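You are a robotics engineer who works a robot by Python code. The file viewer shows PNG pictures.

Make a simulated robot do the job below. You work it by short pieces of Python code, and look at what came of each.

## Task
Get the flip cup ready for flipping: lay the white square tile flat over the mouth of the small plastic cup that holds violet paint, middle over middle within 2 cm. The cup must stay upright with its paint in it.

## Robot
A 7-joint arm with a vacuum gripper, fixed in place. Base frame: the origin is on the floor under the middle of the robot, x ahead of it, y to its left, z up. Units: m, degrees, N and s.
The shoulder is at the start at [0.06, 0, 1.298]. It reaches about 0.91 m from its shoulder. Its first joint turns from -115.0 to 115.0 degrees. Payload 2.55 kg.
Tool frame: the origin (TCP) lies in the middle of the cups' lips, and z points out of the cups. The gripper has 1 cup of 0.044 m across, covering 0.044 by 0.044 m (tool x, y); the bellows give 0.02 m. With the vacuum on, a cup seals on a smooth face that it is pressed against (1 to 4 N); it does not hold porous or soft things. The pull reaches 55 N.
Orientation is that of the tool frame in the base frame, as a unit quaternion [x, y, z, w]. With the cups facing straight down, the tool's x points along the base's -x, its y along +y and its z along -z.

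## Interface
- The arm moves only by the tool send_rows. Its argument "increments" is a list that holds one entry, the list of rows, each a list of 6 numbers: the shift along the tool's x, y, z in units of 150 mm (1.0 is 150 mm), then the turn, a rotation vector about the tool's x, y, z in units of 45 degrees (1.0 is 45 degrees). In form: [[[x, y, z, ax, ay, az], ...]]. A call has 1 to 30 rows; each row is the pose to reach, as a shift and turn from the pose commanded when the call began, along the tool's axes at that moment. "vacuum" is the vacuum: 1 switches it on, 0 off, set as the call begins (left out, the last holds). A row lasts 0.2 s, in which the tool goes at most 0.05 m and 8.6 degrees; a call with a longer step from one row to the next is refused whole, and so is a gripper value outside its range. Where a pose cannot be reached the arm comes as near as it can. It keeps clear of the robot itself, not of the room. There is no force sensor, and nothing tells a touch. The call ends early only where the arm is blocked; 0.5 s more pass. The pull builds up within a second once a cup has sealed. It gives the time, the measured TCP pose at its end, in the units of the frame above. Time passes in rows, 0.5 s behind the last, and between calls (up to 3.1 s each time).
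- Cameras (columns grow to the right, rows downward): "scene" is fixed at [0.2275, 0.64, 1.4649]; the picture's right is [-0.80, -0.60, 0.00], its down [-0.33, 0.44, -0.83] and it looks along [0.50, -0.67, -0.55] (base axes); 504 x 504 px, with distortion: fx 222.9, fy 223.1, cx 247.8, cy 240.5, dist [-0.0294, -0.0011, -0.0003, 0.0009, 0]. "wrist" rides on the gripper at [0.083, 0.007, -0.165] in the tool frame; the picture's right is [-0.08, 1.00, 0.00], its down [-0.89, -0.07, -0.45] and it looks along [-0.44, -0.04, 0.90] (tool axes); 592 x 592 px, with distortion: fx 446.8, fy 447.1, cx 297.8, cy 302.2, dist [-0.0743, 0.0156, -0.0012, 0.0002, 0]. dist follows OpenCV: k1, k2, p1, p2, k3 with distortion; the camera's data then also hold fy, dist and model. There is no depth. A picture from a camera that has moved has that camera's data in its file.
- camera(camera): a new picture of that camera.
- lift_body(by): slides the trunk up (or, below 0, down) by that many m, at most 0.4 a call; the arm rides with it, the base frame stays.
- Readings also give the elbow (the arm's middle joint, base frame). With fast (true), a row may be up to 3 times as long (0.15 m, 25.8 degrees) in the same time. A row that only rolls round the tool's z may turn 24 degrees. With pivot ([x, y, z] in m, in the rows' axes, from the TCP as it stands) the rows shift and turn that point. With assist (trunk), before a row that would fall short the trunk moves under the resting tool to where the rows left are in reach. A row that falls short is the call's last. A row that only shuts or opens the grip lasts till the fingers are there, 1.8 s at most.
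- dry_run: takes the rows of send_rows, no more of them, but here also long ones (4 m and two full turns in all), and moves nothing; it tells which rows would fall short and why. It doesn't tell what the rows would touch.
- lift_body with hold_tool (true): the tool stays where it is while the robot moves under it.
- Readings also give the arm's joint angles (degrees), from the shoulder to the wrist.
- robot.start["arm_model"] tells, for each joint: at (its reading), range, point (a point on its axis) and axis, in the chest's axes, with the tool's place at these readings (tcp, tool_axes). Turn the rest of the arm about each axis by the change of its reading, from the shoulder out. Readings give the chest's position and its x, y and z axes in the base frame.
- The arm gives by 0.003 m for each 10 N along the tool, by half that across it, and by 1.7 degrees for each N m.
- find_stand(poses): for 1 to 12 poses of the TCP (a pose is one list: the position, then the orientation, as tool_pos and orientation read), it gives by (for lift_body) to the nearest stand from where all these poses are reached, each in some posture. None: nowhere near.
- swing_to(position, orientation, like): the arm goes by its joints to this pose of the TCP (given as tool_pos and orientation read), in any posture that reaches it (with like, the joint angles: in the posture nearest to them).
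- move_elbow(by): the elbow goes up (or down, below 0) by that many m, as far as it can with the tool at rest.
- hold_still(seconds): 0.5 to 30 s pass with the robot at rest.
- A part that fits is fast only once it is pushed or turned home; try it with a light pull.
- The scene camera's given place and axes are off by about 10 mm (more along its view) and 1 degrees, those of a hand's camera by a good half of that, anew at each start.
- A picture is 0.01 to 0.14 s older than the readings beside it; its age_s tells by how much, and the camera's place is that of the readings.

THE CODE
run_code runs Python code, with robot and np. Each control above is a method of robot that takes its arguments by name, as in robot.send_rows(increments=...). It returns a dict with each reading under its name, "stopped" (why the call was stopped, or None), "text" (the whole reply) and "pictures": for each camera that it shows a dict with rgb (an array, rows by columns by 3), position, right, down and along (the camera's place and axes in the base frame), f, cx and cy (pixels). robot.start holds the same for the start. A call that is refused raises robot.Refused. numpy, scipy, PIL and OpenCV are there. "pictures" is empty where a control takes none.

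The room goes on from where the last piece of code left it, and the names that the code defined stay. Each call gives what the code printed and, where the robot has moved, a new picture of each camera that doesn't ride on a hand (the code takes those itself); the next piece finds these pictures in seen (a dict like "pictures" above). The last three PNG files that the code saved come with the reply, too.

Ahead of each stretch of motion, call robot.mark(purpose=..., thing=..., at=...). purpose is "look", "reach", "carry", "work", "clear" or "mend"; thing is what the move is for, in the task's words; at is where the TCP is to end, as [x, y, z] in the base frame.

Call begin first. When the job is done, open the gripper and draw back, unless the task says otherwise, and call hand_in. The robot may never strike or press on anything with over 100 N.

Request:
begin()

```text
The code runs in /workdir/runs/start0.
t: 0.0
tool_pos: [0.2833, -0.251, 1.0239]
orientation: [0.0, 1.0, 0.0, 0.001]
joint angles: [48.6, 3.1, 39.4, 105.9, 0.0, 31.7, -48.6]
elbow: [0.155, -0.1045, 1.5451]
trunk travel left (down, up): [-0.85, 0.14]
chest position: [-0.0006, 0.0, 1.2979]
chest axes: [[1.0, -0.0002, -0.0001], [0.0002, 1.0, -0.0002], [0.0001, 0.0002, 1.0]]
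at 0 s; pictures: scene
```

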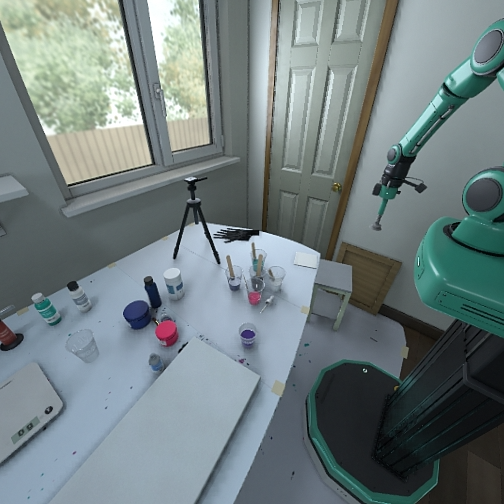

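```python
import numpy as np, cv2
from PIL import Image
print(robot.start.keys())
for k,v in robot.start.items():
    if k not in('pictures','text'): print(k,v)
s=robot.camera(camera='scene'); p=s['pictures']['scene']
print({k:v for k,v in p.items() if k!='rgb'})
S0=p
im=Image.fromarray(p['rgb']); im.crop((200,220,360,380)).resize((1120,1120),Image.BICUBIC).save('a.png')
im.resize((1260,1260),Image.BICUBIC).save('b.png')
w=robot.camera(camera='wrist')['pictures']['wrist'];W0=w
print({k:v for k,v in w.items() if k!='rgb'})
Image.fromarray(w['rgb']).resize((1184,1184),Image.BICUBIC).save('c.png')
```

```text
dict_keys(['stopped', 'text', 't', 'tool_pos', 'orientation', 'joint angles', 'elbow', 'trunk travel left (down, up)', 'chest position', 'chest axes', 'pictures', 'arm_model'])
stopped None
t 0.0
tool_pos [0.2833, -0.251, 1.0239]
orientation [0.0, 1.0, 0.0, 0.001]
joint angles [48.6, 3.1, 39.4, 105.9, 0.0, 31.7, -48.6]
elbow [0.155, -0.1045, 1.5451]
trunk travel left (down, up) [-0.85, 0.14]
chest position [-0.0006, 0.0, 1.2979]
chest axes [[1.0, -0.0002, -0.0001], [0.0002, 1.0, -0.0002], [0.0001, 0.0002, 1.0]]
arm_model {'at': [48.6, 3.08, 39.37, 105.9, 0.0, 31.66, -48.59], 'range': [[-112.0, 112.0], [-18.0, 155.0], [-26.0, 95.0], [2.0, 147.0], [-164.0, 164.0], [-115.0, 55.0], [-172.0, 172.0]], 'point': [[0.0599, -0.0002, -0.0998], [0.0599, -0.0002, 0.0002], [0.0654, -0.0066, 0.1569], [0.1529, -0.1058, 0.2485], [0.2081, -0.1684, 0.1811], [0.2828, -0.2531, -0.002], [0.2828, -0.2531, -0.072]], 'axis': [[0.0001, 0.0002, -1.0], [0.7501, 0.6613, 0.0002], [0.7501, 0.6613, 0.0002], [0.7501, 0.6613, 0.0002], [0.3471, -0.3935, -0.8513], [0.7501, 0.6613, 0.0002], [0.0001, 0.0002, -1.0]], 'slides': [False, False, False, False, False, False, False], 'tcp': [0.2828, -0.253, -0.275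], 'tool_axes': [[-1.0, 0.0002, -0.0001], [0.0002, 1.0, 0.0002], [0.0001, 0.0002, -1.0]]}
{'position': array([0.2275, 0.64  , 1.4649]), 'right': array([-0.8007, -0.5991,  0.    ]), 'down': array([-0.3318,  0.4434, -0.8326]), 'along': array([ 0.4988, -0.6667, -0.5538]), 'f': 222.9, 'cx': 247.8, 'cy': 240.5, 'fy': 223.1, 'dist': array([-0.0294, -0.0011, -0.0003,  0.0009,  0.    ]), 'model': 'radial', 'age_s': 0.092}
{'position': array([ 0.2008, -0.2458,  1.1875]), 'right': array([ 7.960e-02,  9.968e-01, -3.000e-04]), 'down': array([ 0.893 , -0.0711,  0.4444]), 'along': array([ 0.4429, -0.0357, -0.8958]), 'f': 446.8, 'cx': 297.8, 'cy': 302.2, 'fy': 447.1, 'dist': array([-0.0743,  0.0156, -0.0012,  0.0002,  0.    ]), 'model': 'radial', 'age_s': 0.085}
at 0 s; pictures: a.png, b.png, c.png
```

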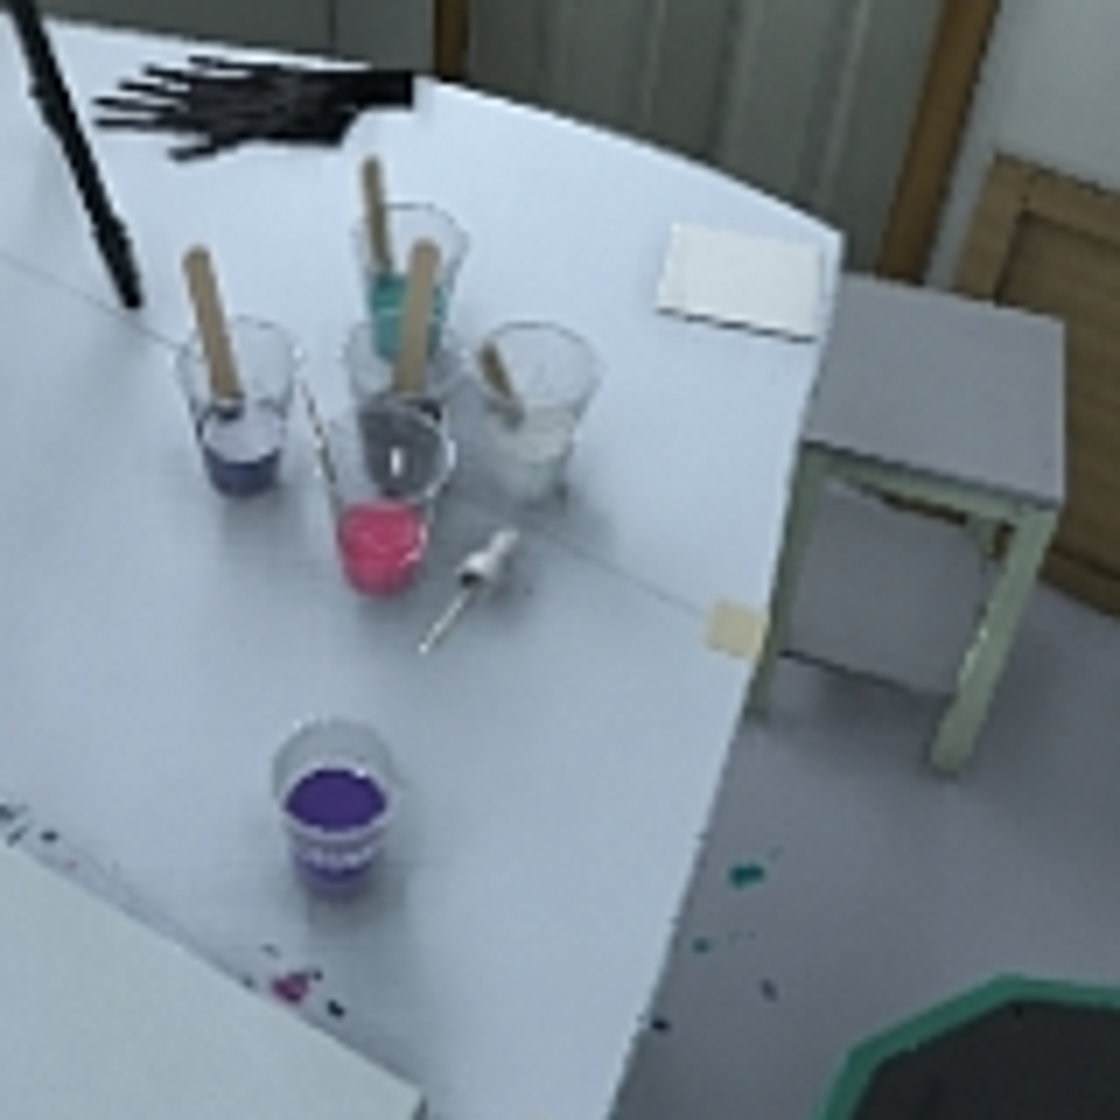

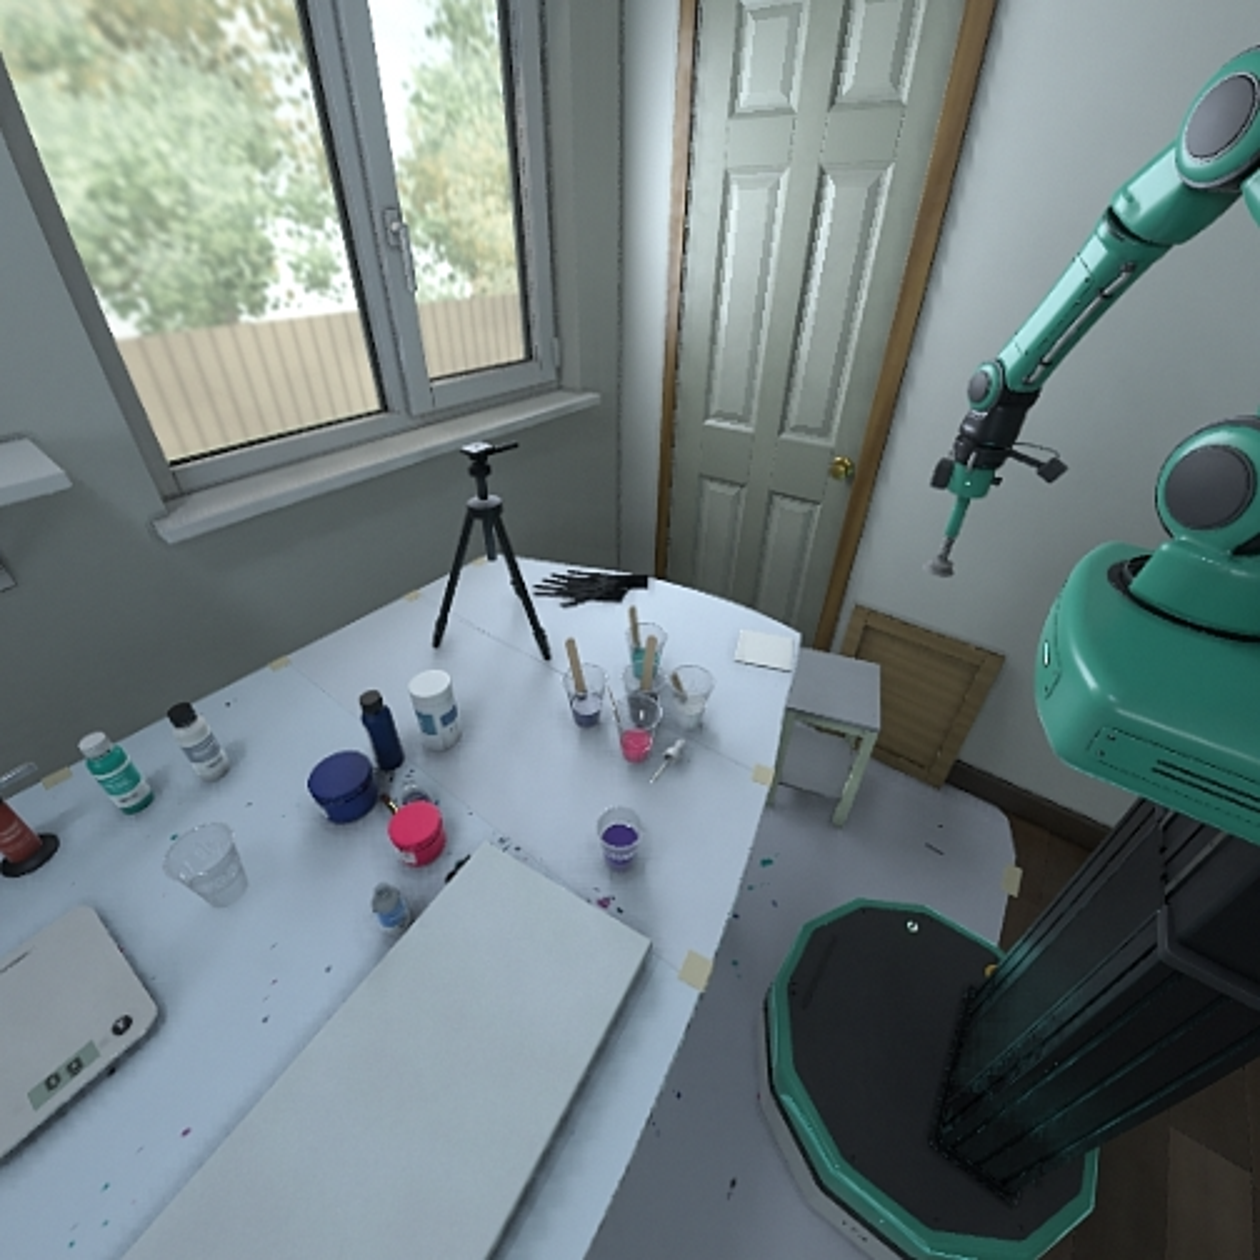

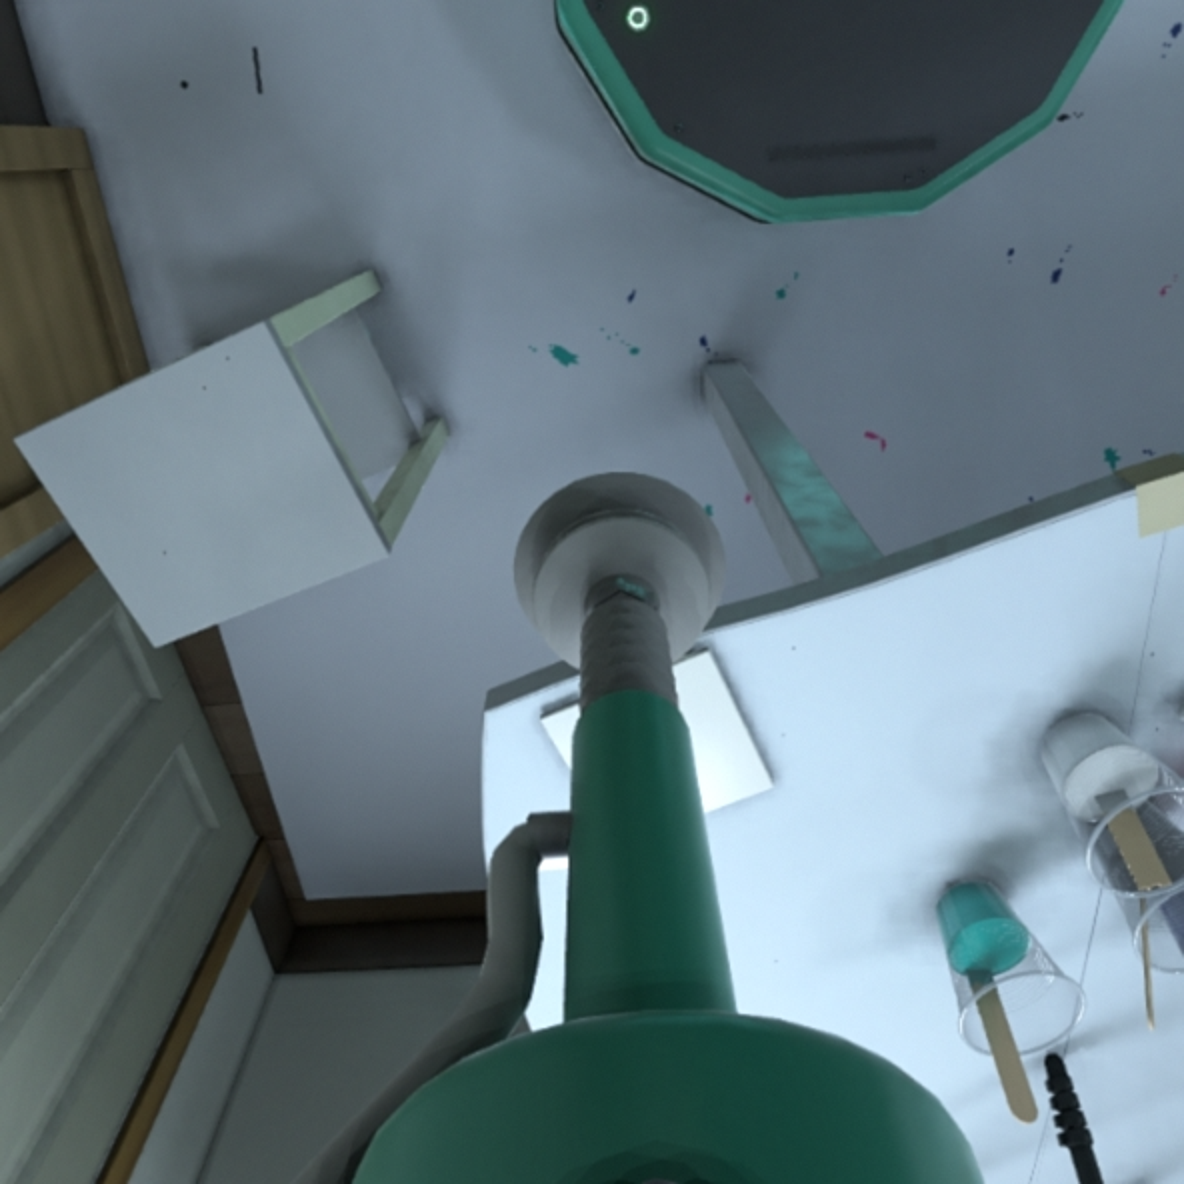

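```python
from scipy.spatial.transform import Rotation as Rot
def KD(p): return np.array([[p['f'],0,p['cx']],[0,p['fy'],p['cy']],[0,0,1.]]),np.array(p['dist'],float)
def RM(p): return np.stack([p['right'],p['down'],p['along']],1)
def ray(p,uv):
    K,D=KD(p)
    x=cv2.undistortPointsIter(np.array([[uv]],float),K,D,None,None,(3,100,1e-10))[0,0]
    d=RM(p)@np.array([x[0],x[1],1]); return np.array(p['position']),d/np.linalg.norm(d)
def proj(p,X):
    K,D=KD(p); X=np.atleast_2d(X)
    Y=(X-p['position'])@RM(p)
    return cv2.projectPoints(Y,np.zeros(3),np.zeros(3),K,D)[0][:,0]
def tri(*rs):
    A=np.zeros((3,3));b=np.zeros(3)
    for o,d in rs:
        M=np.eye(3)-np.outer(d,d);A+=M;b+=M@o
    X=np.linalg.solve(A,b)
    return X,[round(float(np.linalg.norm(np.cross(X-o,d))),4) for o,d in rs]
def onz(p,uv,z):
    o,d=ray(p,uv);return o+d*(z-o[2])/d[2]
np.set_printoptions(precision=4,suppress=True)
sc=lambda X,Y:(200+X/7-.5,220+Y/7-.5)
wc=lambda X,Y:(X/2-.5,Y/2-.5)
pairs={'tableC':(sc(843,236),wc(486,712)),'t1':(sc(822,243),wc(542,716)),'t2':(sc(815,335),wc(708,651)),'t3':(sc(657,310),wc(773,784)),'tape':(sc(705,645),wc(1139,536)),'tealstick':(sc(371,160),wc(1030,1118)),'trip':(sc(133,305),wc(1053,1057))}
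for k,(a,b) in pairs.items(): print(k,*tri(ray(S0,a),ray(W0,b)))
print(proj(S0,[0.2833,-0.251,1.0239]),np.array([940,570])/2.5)
def crop(p,box,s,name):
    Image.fromarray(p['rgb']).crop(box).resize(((box[2]-box[0])*s,(box[3]-box[1])*s),Image.BICUBIC).save(name)
crop(S0,(228,312,268,356),24,'a.png');crop(S0,(285,240,330,280),24,'b.png');crop(W0,(230,300,410,440),6,'c.png')
```

```text
tableC [ 0.4796 -0.3322  0.7617] [0.0052, 0.0052]
t1 [ 0.4827 -0.3002  0.7702] [0.0081, 0.0081]
t2 [ 0.4486 -0.2055  0.7665] [0.0066, 0.0066]
t3 [ 0.5483 -0.1683  0.7615] [0.0083, 0.0083]
tape [0.4087 0.0444 0.7307] [0.0009, 0.0009]
tealstick [ 0.7052 -0.0404  0.8887] [0.0118, 0.0118]
trip [0.8398 0.0522 0.7602] [0.0137, 0.0137]
[[372.6729 228.6261]] [376. 228.]
at 0 s; pictures: a.png, b.png, c.png
```

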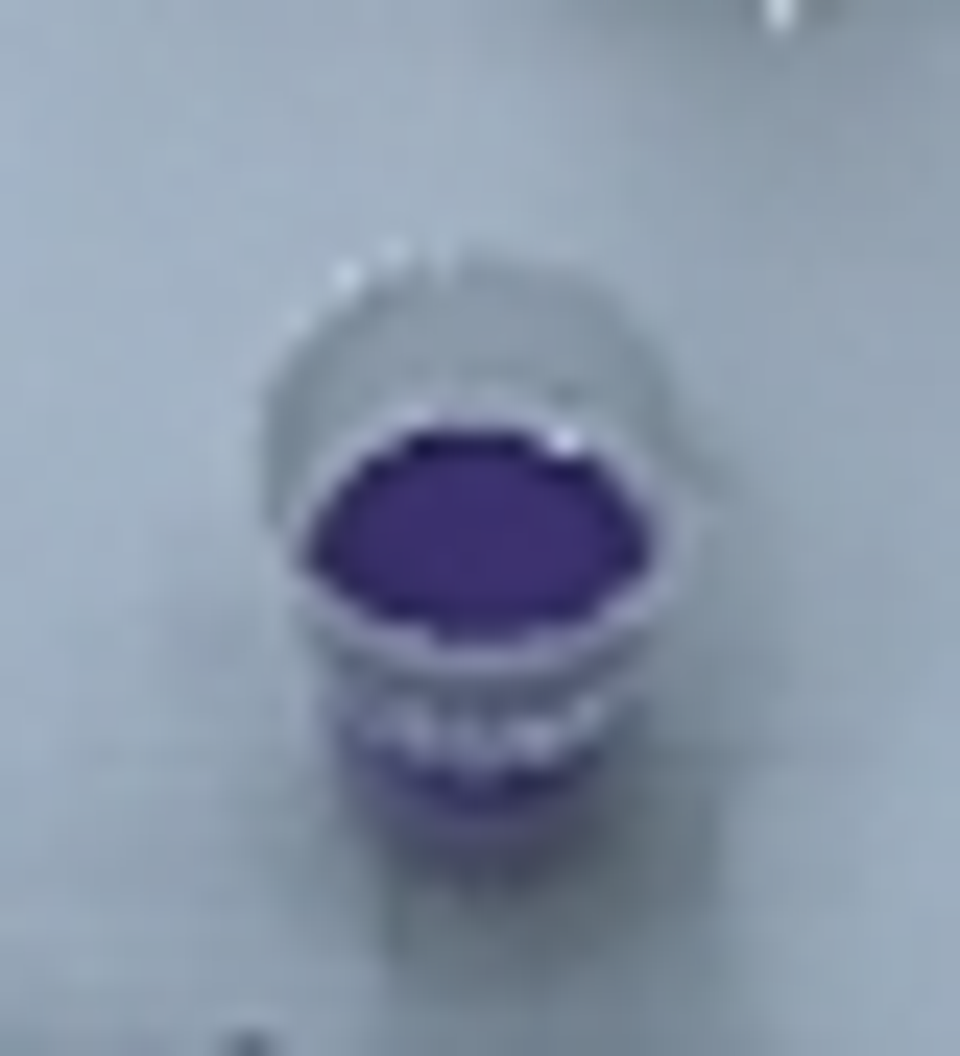

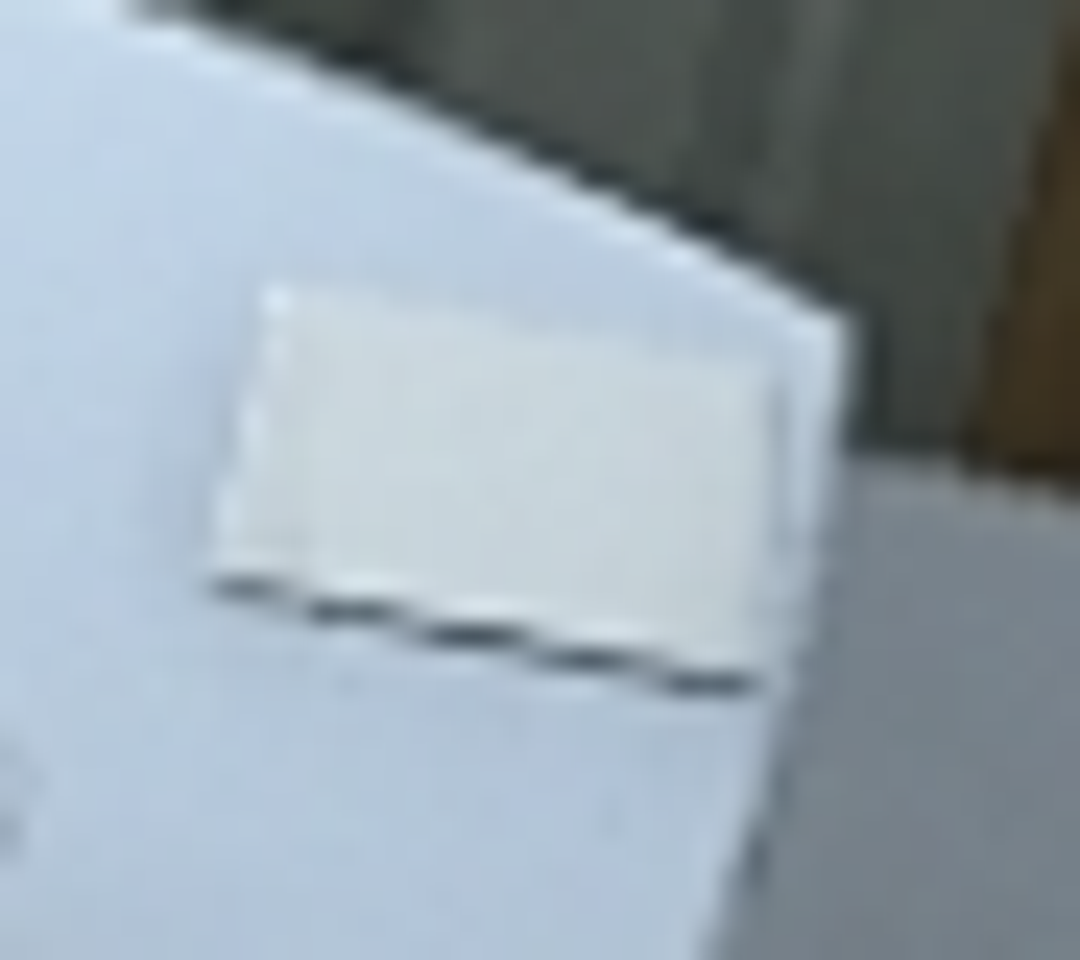

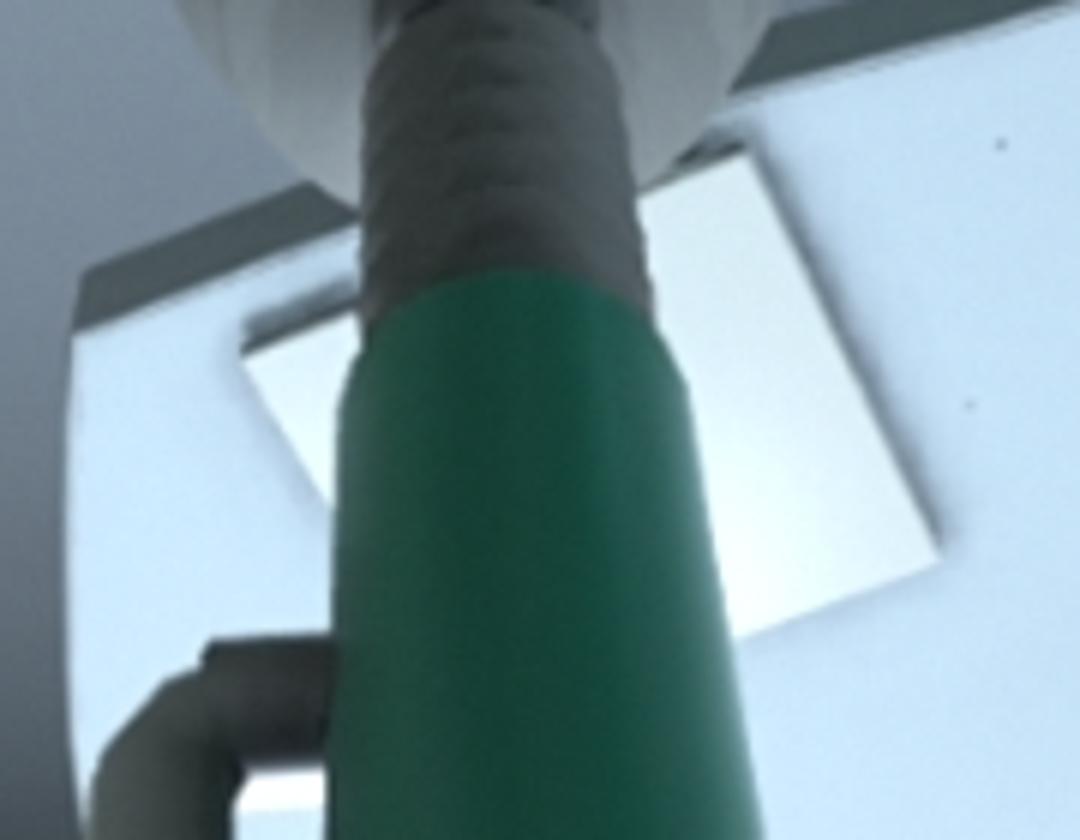

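```python
for z in (0.75,0.76): print('cup base',onz(S0,(247.5,345),z), 'rim',onz(S0,(247.3,330.5),z+0.07))
Rd=Rot.from_quat([0,1,0,0])
cmd={'p':np.array([0.2833,-0.251,1.0239]),'R':Rot.from_quat([0,1,0,0.001])}
def rows_for(pts,Rs=None):
    R0=cmd['R'];out=[]
    for i,q in enumerate(pts):
        R=Rs[i] if Rs is not None else R0
        out.append(list(R0.inv().apply(np.array(q)-cmd['p'])/0.15)+list(np.degrees((R0.inv()*R).as_rotvec())/45))
    return [[float(x) for x in r] for r in out]
def ease(n):
    t=np.arange(1,n+1)/n; return 0.5-0.5*np.cos(np.pi*t)
def bez(ctrl,n):
    ctrl=np.array(ctrl,float); T=np.linspace(0,1,400)
    from math import comb
    m=len(ctrl)-1
    P=sum(comb(m,i)*((1-T)**(m-i)*T**i)[:,None]*ctrl[i] for i in range(m+1))
    L=np.r_[0,np.cumsum(np.linalg.norm(np.diff(P,axis=0),axis=1))]
    s=ease(n)*L[-1]
    return np.stack([np.interp(s,L,P[:,k]) for k in range(3)],1)
def go(pts,Rs=None,**kw):
    r=robot.send_rows(increments=[rows_for(pts,Rs)],**kw)
    cmd['p']=np.array(pts[-1],float)
    if Rs is not None: cmd['R']=Rs[-1]
    print(r['text']); return r
print(robot.find_stand(poses=[[0.515,-0.235,0.76,0,1,0,0],[0.47,0.22,0.83,0,1,0,0],[0.47,0,0.96,0,1,0,0]])['text'])
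print(robot.dry_run(increments=[rows_for([[0.49,-0.24,0.88],[0.515,-0.235,0.75],[0.48,-0.2,0.95],[0.46,0.0,0.95],[0.48,0.22,0.93],[0.48,0.22,0.81]])])['text'])
```

```text
cup base [0.487  0.2951 0.75  ] rim [0.4924 0.2888 0.82  ]
cup base [0.4833 0.3    0.76  ] rim [0.4883 0.2943 0.83  ]
by: -0.2
every row is in reach
at 0 s; pictures: scene
```

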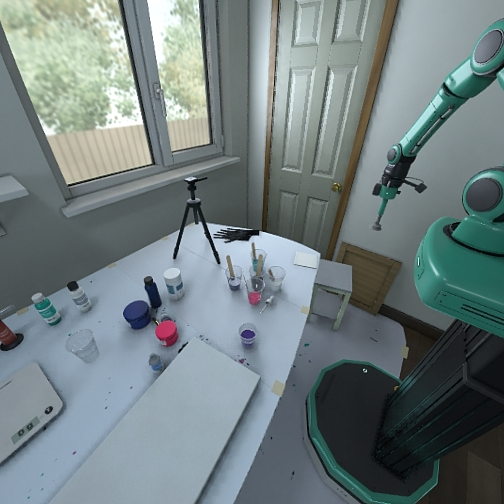

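```python
print(robot.dry_run(increments=[rows_for([[0.49,-0.24,0.88],[0.515,-0.235,0.745],[0.48,-0.2,0.95],[0.46,0.0,0.95],[0.49,0.30,0.93],[0.49,0.30,0.80]])])['text'])
tgt=[0.495,-0.238,0.875]
robot.mark(purpose='reach',thing='white square tile',at=[0.515,-0.235,0.765])
r=go(bez([cmd['p'],[0.45,-0.242,0.98],tgt],11),[Rd]*11)
W1=robot.camera(camera='wrist')['pictures']['wrist'];R1=r
print({k:v for k,v in W1.items() if k!='rgb'})
crop(W1,(0,0,592,592),2,'a.png')
```

```text
every row is in reach
t: 3.4
tool_pos: [0.4947, -0.2404, 0.8726]
orientation: [0.0, 1.0, 0.0, 0.0]
joint angles: [29.1, 50.9, 31.3, 62.1, 0.0, 35.6, -29.0]
elbow: [0.3078, -0.1352, 1.3833]
joints allow a turn about the tool's z of: [200.0, -140.0]
trunk travel left (down, up): [-0.85, 0.14]
chest position: [0.0017, 0.0011, 1.2973]
chest axes: [[1.0, 0.0, -0.0011], [0.0, 1.0, 0.0], [0.0011, 0.0, 1.0]]
{'position': array([ 0.4114, -0.2347,  1.0389]), 'right': array([ 0.0793,  0.9969, -0.002 ]), 'down': array([ 0.8935, -0.0701,  0.4436]), 'along': array([ 0.442 , -0.037 , -0.8962]), 'f': 446.8, 'cx': 297.8, 'cy': 302.2, 'fy': 447.1, 'dist': array([-0.0743,  0.0156, -0.0012,  0.0002,  0.    ]), 'model': 'radial', 'age_s': 0.078}
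at 3 s; pictures: scene, a.png
```

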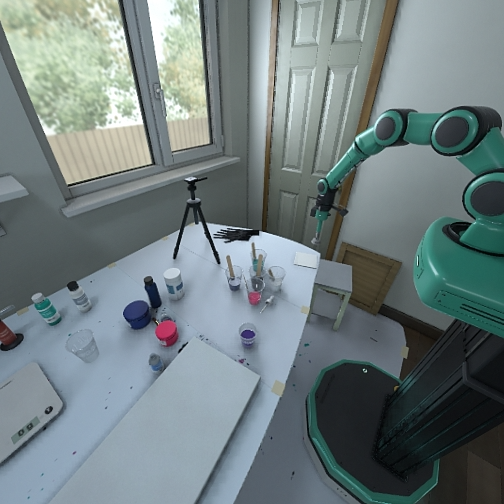

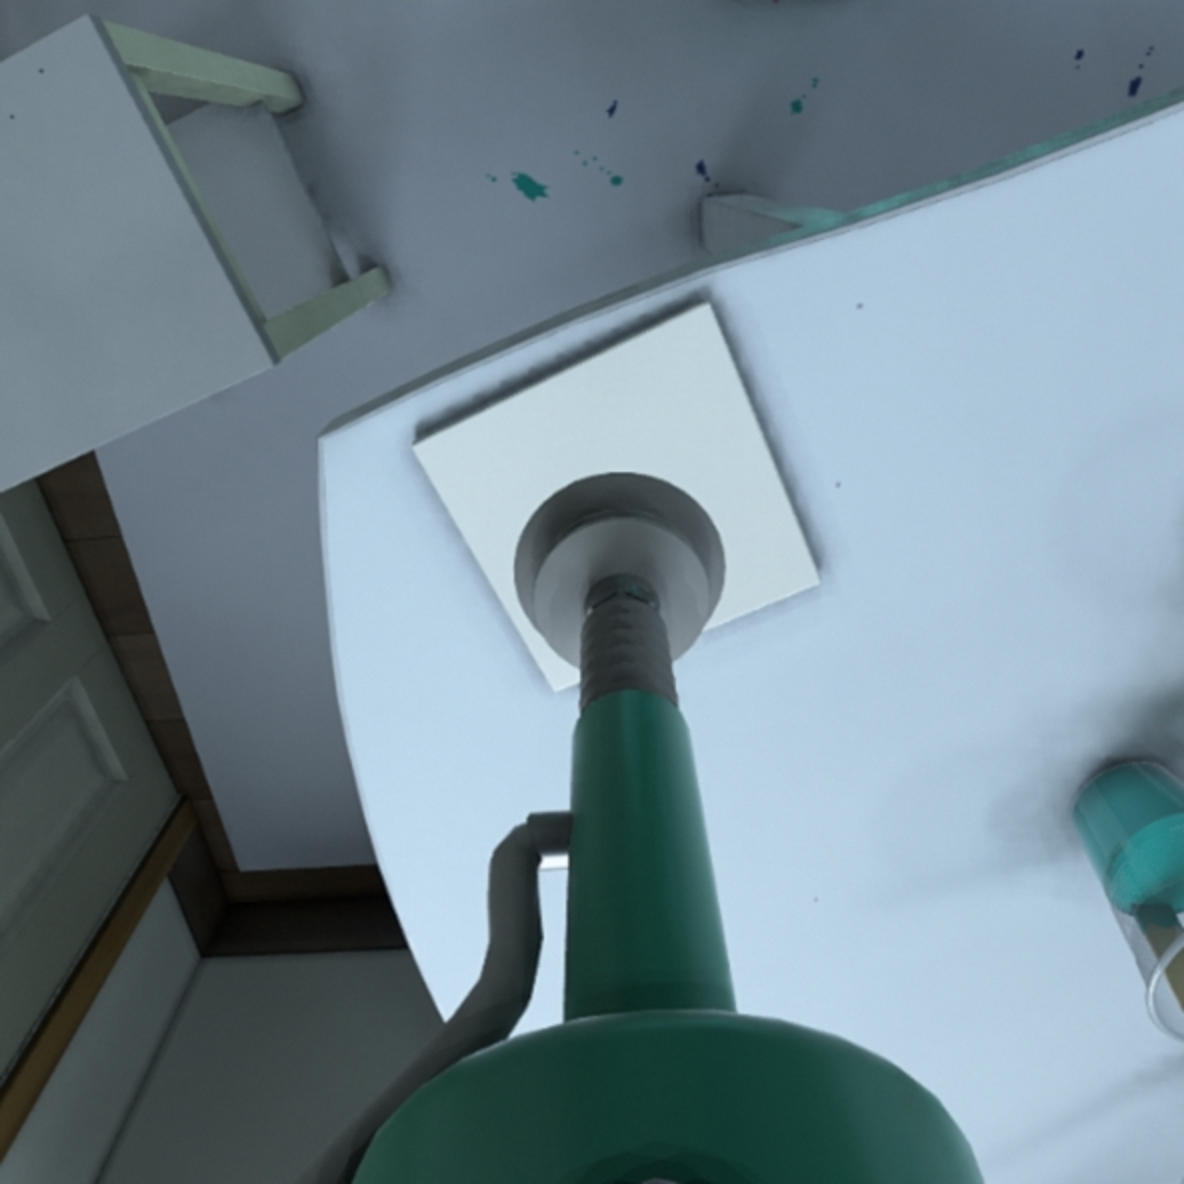

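```python
def blob(p,uv,rad=5):
    g=p['rgb'].astype(float).sum(2); x,y=int(round(uv[0])),int(round(uv[1]))
    a=g[y-rad:y+rad+1,x-rad:x+rad+1]; bg=np.median(np.r_[a[0],a[-1],a[:,0],a[:,-1]])
    w=np.clip(bg-a,0,None); w=np.clip(w-0.3*w.max(),0,None)
    Y,X=np.mgrid[y-rad:y+rad+1,x-rad:x+rad+1]
    return (float((w*X).sum()/w.sum()),float((w*Y).sum()/w.sum()))
prs={'tableC':(wc(486,712),wc(319,439)),'t1':(wc(541,718),wc(413,446)),'t2':(wc(708,651),wc(709,303)),'t3':(wc(773.5,786),wc(820,582))}
for k,a,b,rad in [('dotA',(794,648),(860,306),3),('dotB',(783,735),(838,485),3),('dotC',(777,961),(816,899),3),('fl1',(564,355),(530,186),12),('fl2',(634,351),(616,181),4),('fl3',(631,296),(612,108),5),('fl4',(781,293),(797,106),5),('fl5',(703,342),(701,168),4),('fl6',(1056,275),(1135,86),6),('fl7',(1011,252),(1079,55),3),('st1',(227,358),(41,71),3),('st2',(204,388),(12,117),3)]:
    if k=='dotB': a=(230*2+970/3,300*2+405/3)
    prs[k]=(blob(W0,wc(*a),rad),blob(W1,wc(*b),rad))
for k,(a,b) in prs.items(): print(k,*tri(ray(W0,a),ray(W1,b)))
print('tcp pix',proj(W1,R1['tool_pos']))
th=np.linspace(0,2*np.pi,60)
im=cv2.resize(W1['rgb'],None,fx=2,fy=2,interpolation=cv2.INTER_CUBIC)
for u in proj(W1,np.array(R1['tool_pos'])+0.022*np.c_[np.cos(th),np.sin(th),0*th]): cv2.circle(im,(int(u[0]*2+1),int(u[1]*2+1)),1,(255,0,0),-1)
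Image.fromarray(im[270:730,380:860]).resize((1200,1150),Image.BICUBIC).save('a.png')
for z in (0.75,0.76,0.77):
    C=np.array([onz(W1,wc(*u),z) for u in [(413,446),(709,303),(820,582),(555,692)]]);print(z,C.mean(0),np.linalg.norm(C-np.roll(C,1,0),axis=1),np.linalg.norm(C[0]-C[2]),np.linalg.norm(C[1]-C[3]))
```

```text
tableC [ 0.4865 -0.3355  0.7425] [0.0011, 0.0011]
t1 [ 0.4909 -0.3029  0.7458] [0.001, 0.001]
t2 [ 0.4525 -0.2029  0.7465] [0.0001, 0.0001]
t3 [ 0.5548 -0.164   0.742 ] [0.0003, 0.0003]
dotA [ 0.4577 -0.1534  0.741 ] [0.0004, 0.0004]
dotB [ 0.5186 -0.1581  0.7396] [0.0003, 0.0003]
dotC [ 0.7271 -0.1567  0.728 ] [0.0, 0.0]
fl1 [ 0.4222 -0.3087 -0.0047] [0.0012, 0.0012]
fl2 [ 0.4236 -0.2153 -0.0056] [0.0012, 0.0012]
fl3 [ 0.3547 -0.2149 -0.0049] [0.0012, 0.0012]
fl4 [ 0.3658 -0.0223 -0.0098] [0.001, 0.001]
fl5 [ 0.4189 -0.1244 -0.004 ] [0.0012, 0.0012]
fl6 [ 0.3661  0.3374 -0.0115] [0.0008, 0.0008]
fl7 [ 0.3335  0.274  -0.0114] [0.0009, 0.0009]
st1 [ 0.3208 -0.5745  0.4182] [0.0012, 0.0012]
st2 [ 0.3438 -0.6013  0.4193] [0.0012, 0.0012]
tcp pix [[300.8159 304.7408]]
0.75 [ 0.5205 -0.2345  0.75  ] [0.106  0.1065 0.1056 0.1062] 0.14958063783811495 0.1504245108711818
0.76 [ 0.5168 -0.2345  0.76  ] [0.1023 0.1028 0.1019 0.1025] 0.14440304566649453 0.1452177088334116
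0.77 [ 0.513  -0.2345  0.77  ] [0.0987 0.0991 0.0983 0.0988] 0.13922545349487406 0.1400109067956414
at 3 s; pictures: a.png
```

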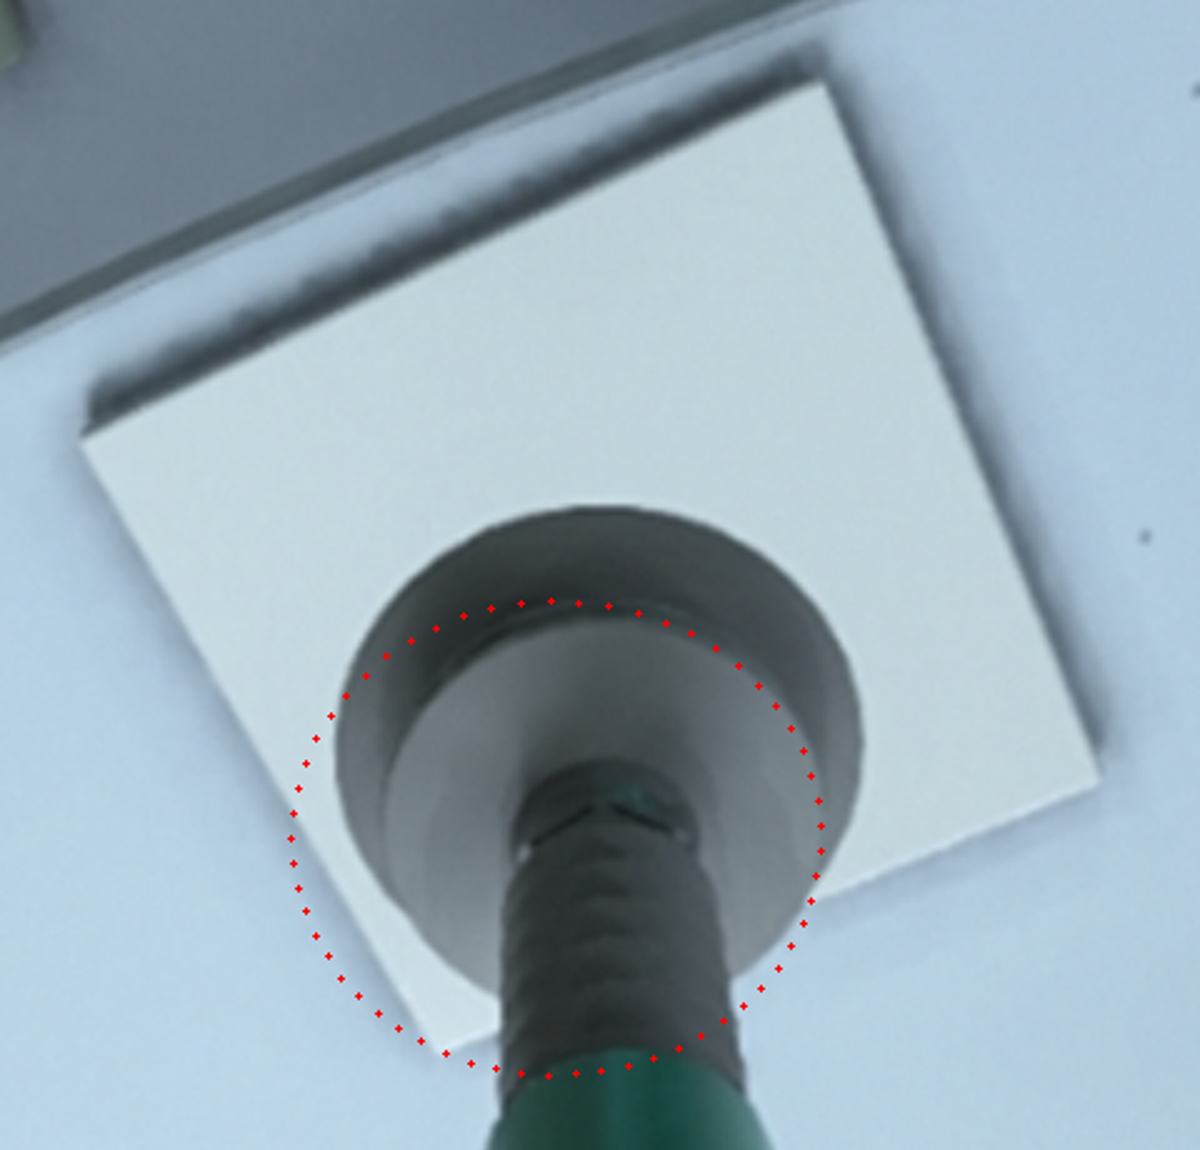

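```python
from scipy.optimize import least_squares
from scipy.ndimage import map_coordinates
def edge_pt(g,c,d,L=4):
    s=np.linspace(-L,L,81);P=np.array(c)[None]+s[:,None]*np.array(d)[None]
    v=map_coordinates(g,[P[:,1],P[:,0]],order=3); dv=np.abs(np.gradient(v)); i=dv.argmax()
    w=np.clip(dv-0.5*dv.max(),0,None); w[np.abs(s-s[i])>1.5]=0
    return np.array(c)+np.array(d)*(w@s/w.sum())
g=W1['rgb'].astype(float).mean(2)
c0=np.array([309.5,283.5]);lip=[]
for a in np.radians(np.arange(-205,26,10)):
    d=np.array([np.cos(a),np.sin(a)]); lip.append(edge_pt(g,c0+d*[52.5,48],d,3.5))
lip=np.array(lip)
# tile edges, subpixel
def line_fit(g,a,b,ts,L=2.5):
    a=np.array(a);b=np.array(b);d=(b-a)/np.linalg.norm(b-a);n=np.array([-d[1],d[0]])
    return np.array([edge_pt(g,a+(b-a)*t,n,L) for t in ts])
im=cv2.resize(W1['rgb'],None,fx=4,fy=4,interpolation=cv2.INTER_CUBIC)
for u in lip: cv2.circle(im,(int(u[0]*4+2),int(u[1]*4+2)),2,(255,0,0),-1)
Image.fromarray(im[540:1460,760:1720]).save('a.png')
def toolpose(r): return np.array(r['tool_pos']),Rot.from_quat(r['orientation'])
tp,tR=toolpose(R1)
m_p=tR.inv().apply(W1['position']-tp); m_R=tR.inv().as_matrix()@RM(W1); print(m_p,m_R)
tp0,tR0=toolpose(robot.start);print(tR0.inv().apply(W0['position']-tp0), tR0.inv().as_matrix()@RM(W0))
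crop(S0,(200,220,360,400),7,'b.png');crop(S0,(290,320,420,440),9,'c.png')
```

```text
[ 0.0833  0.0057 -0.1663] [[-0.0793 -0.8935 -0.442 ]
 [ 0.9969 -0.0701 -0.037 ]
 [ 0.002  -0.4436  0.8962]]
[ 0.0822  0.0052 -0.1638] [[-0.0796 -0.8939 -0.4411]
 [ 0.9968 -0.0711 -0.0357]
 [ 0.0005 -0.4426  0.8967]]
at 3 s; pictures: a.png, b.png, c.png
```

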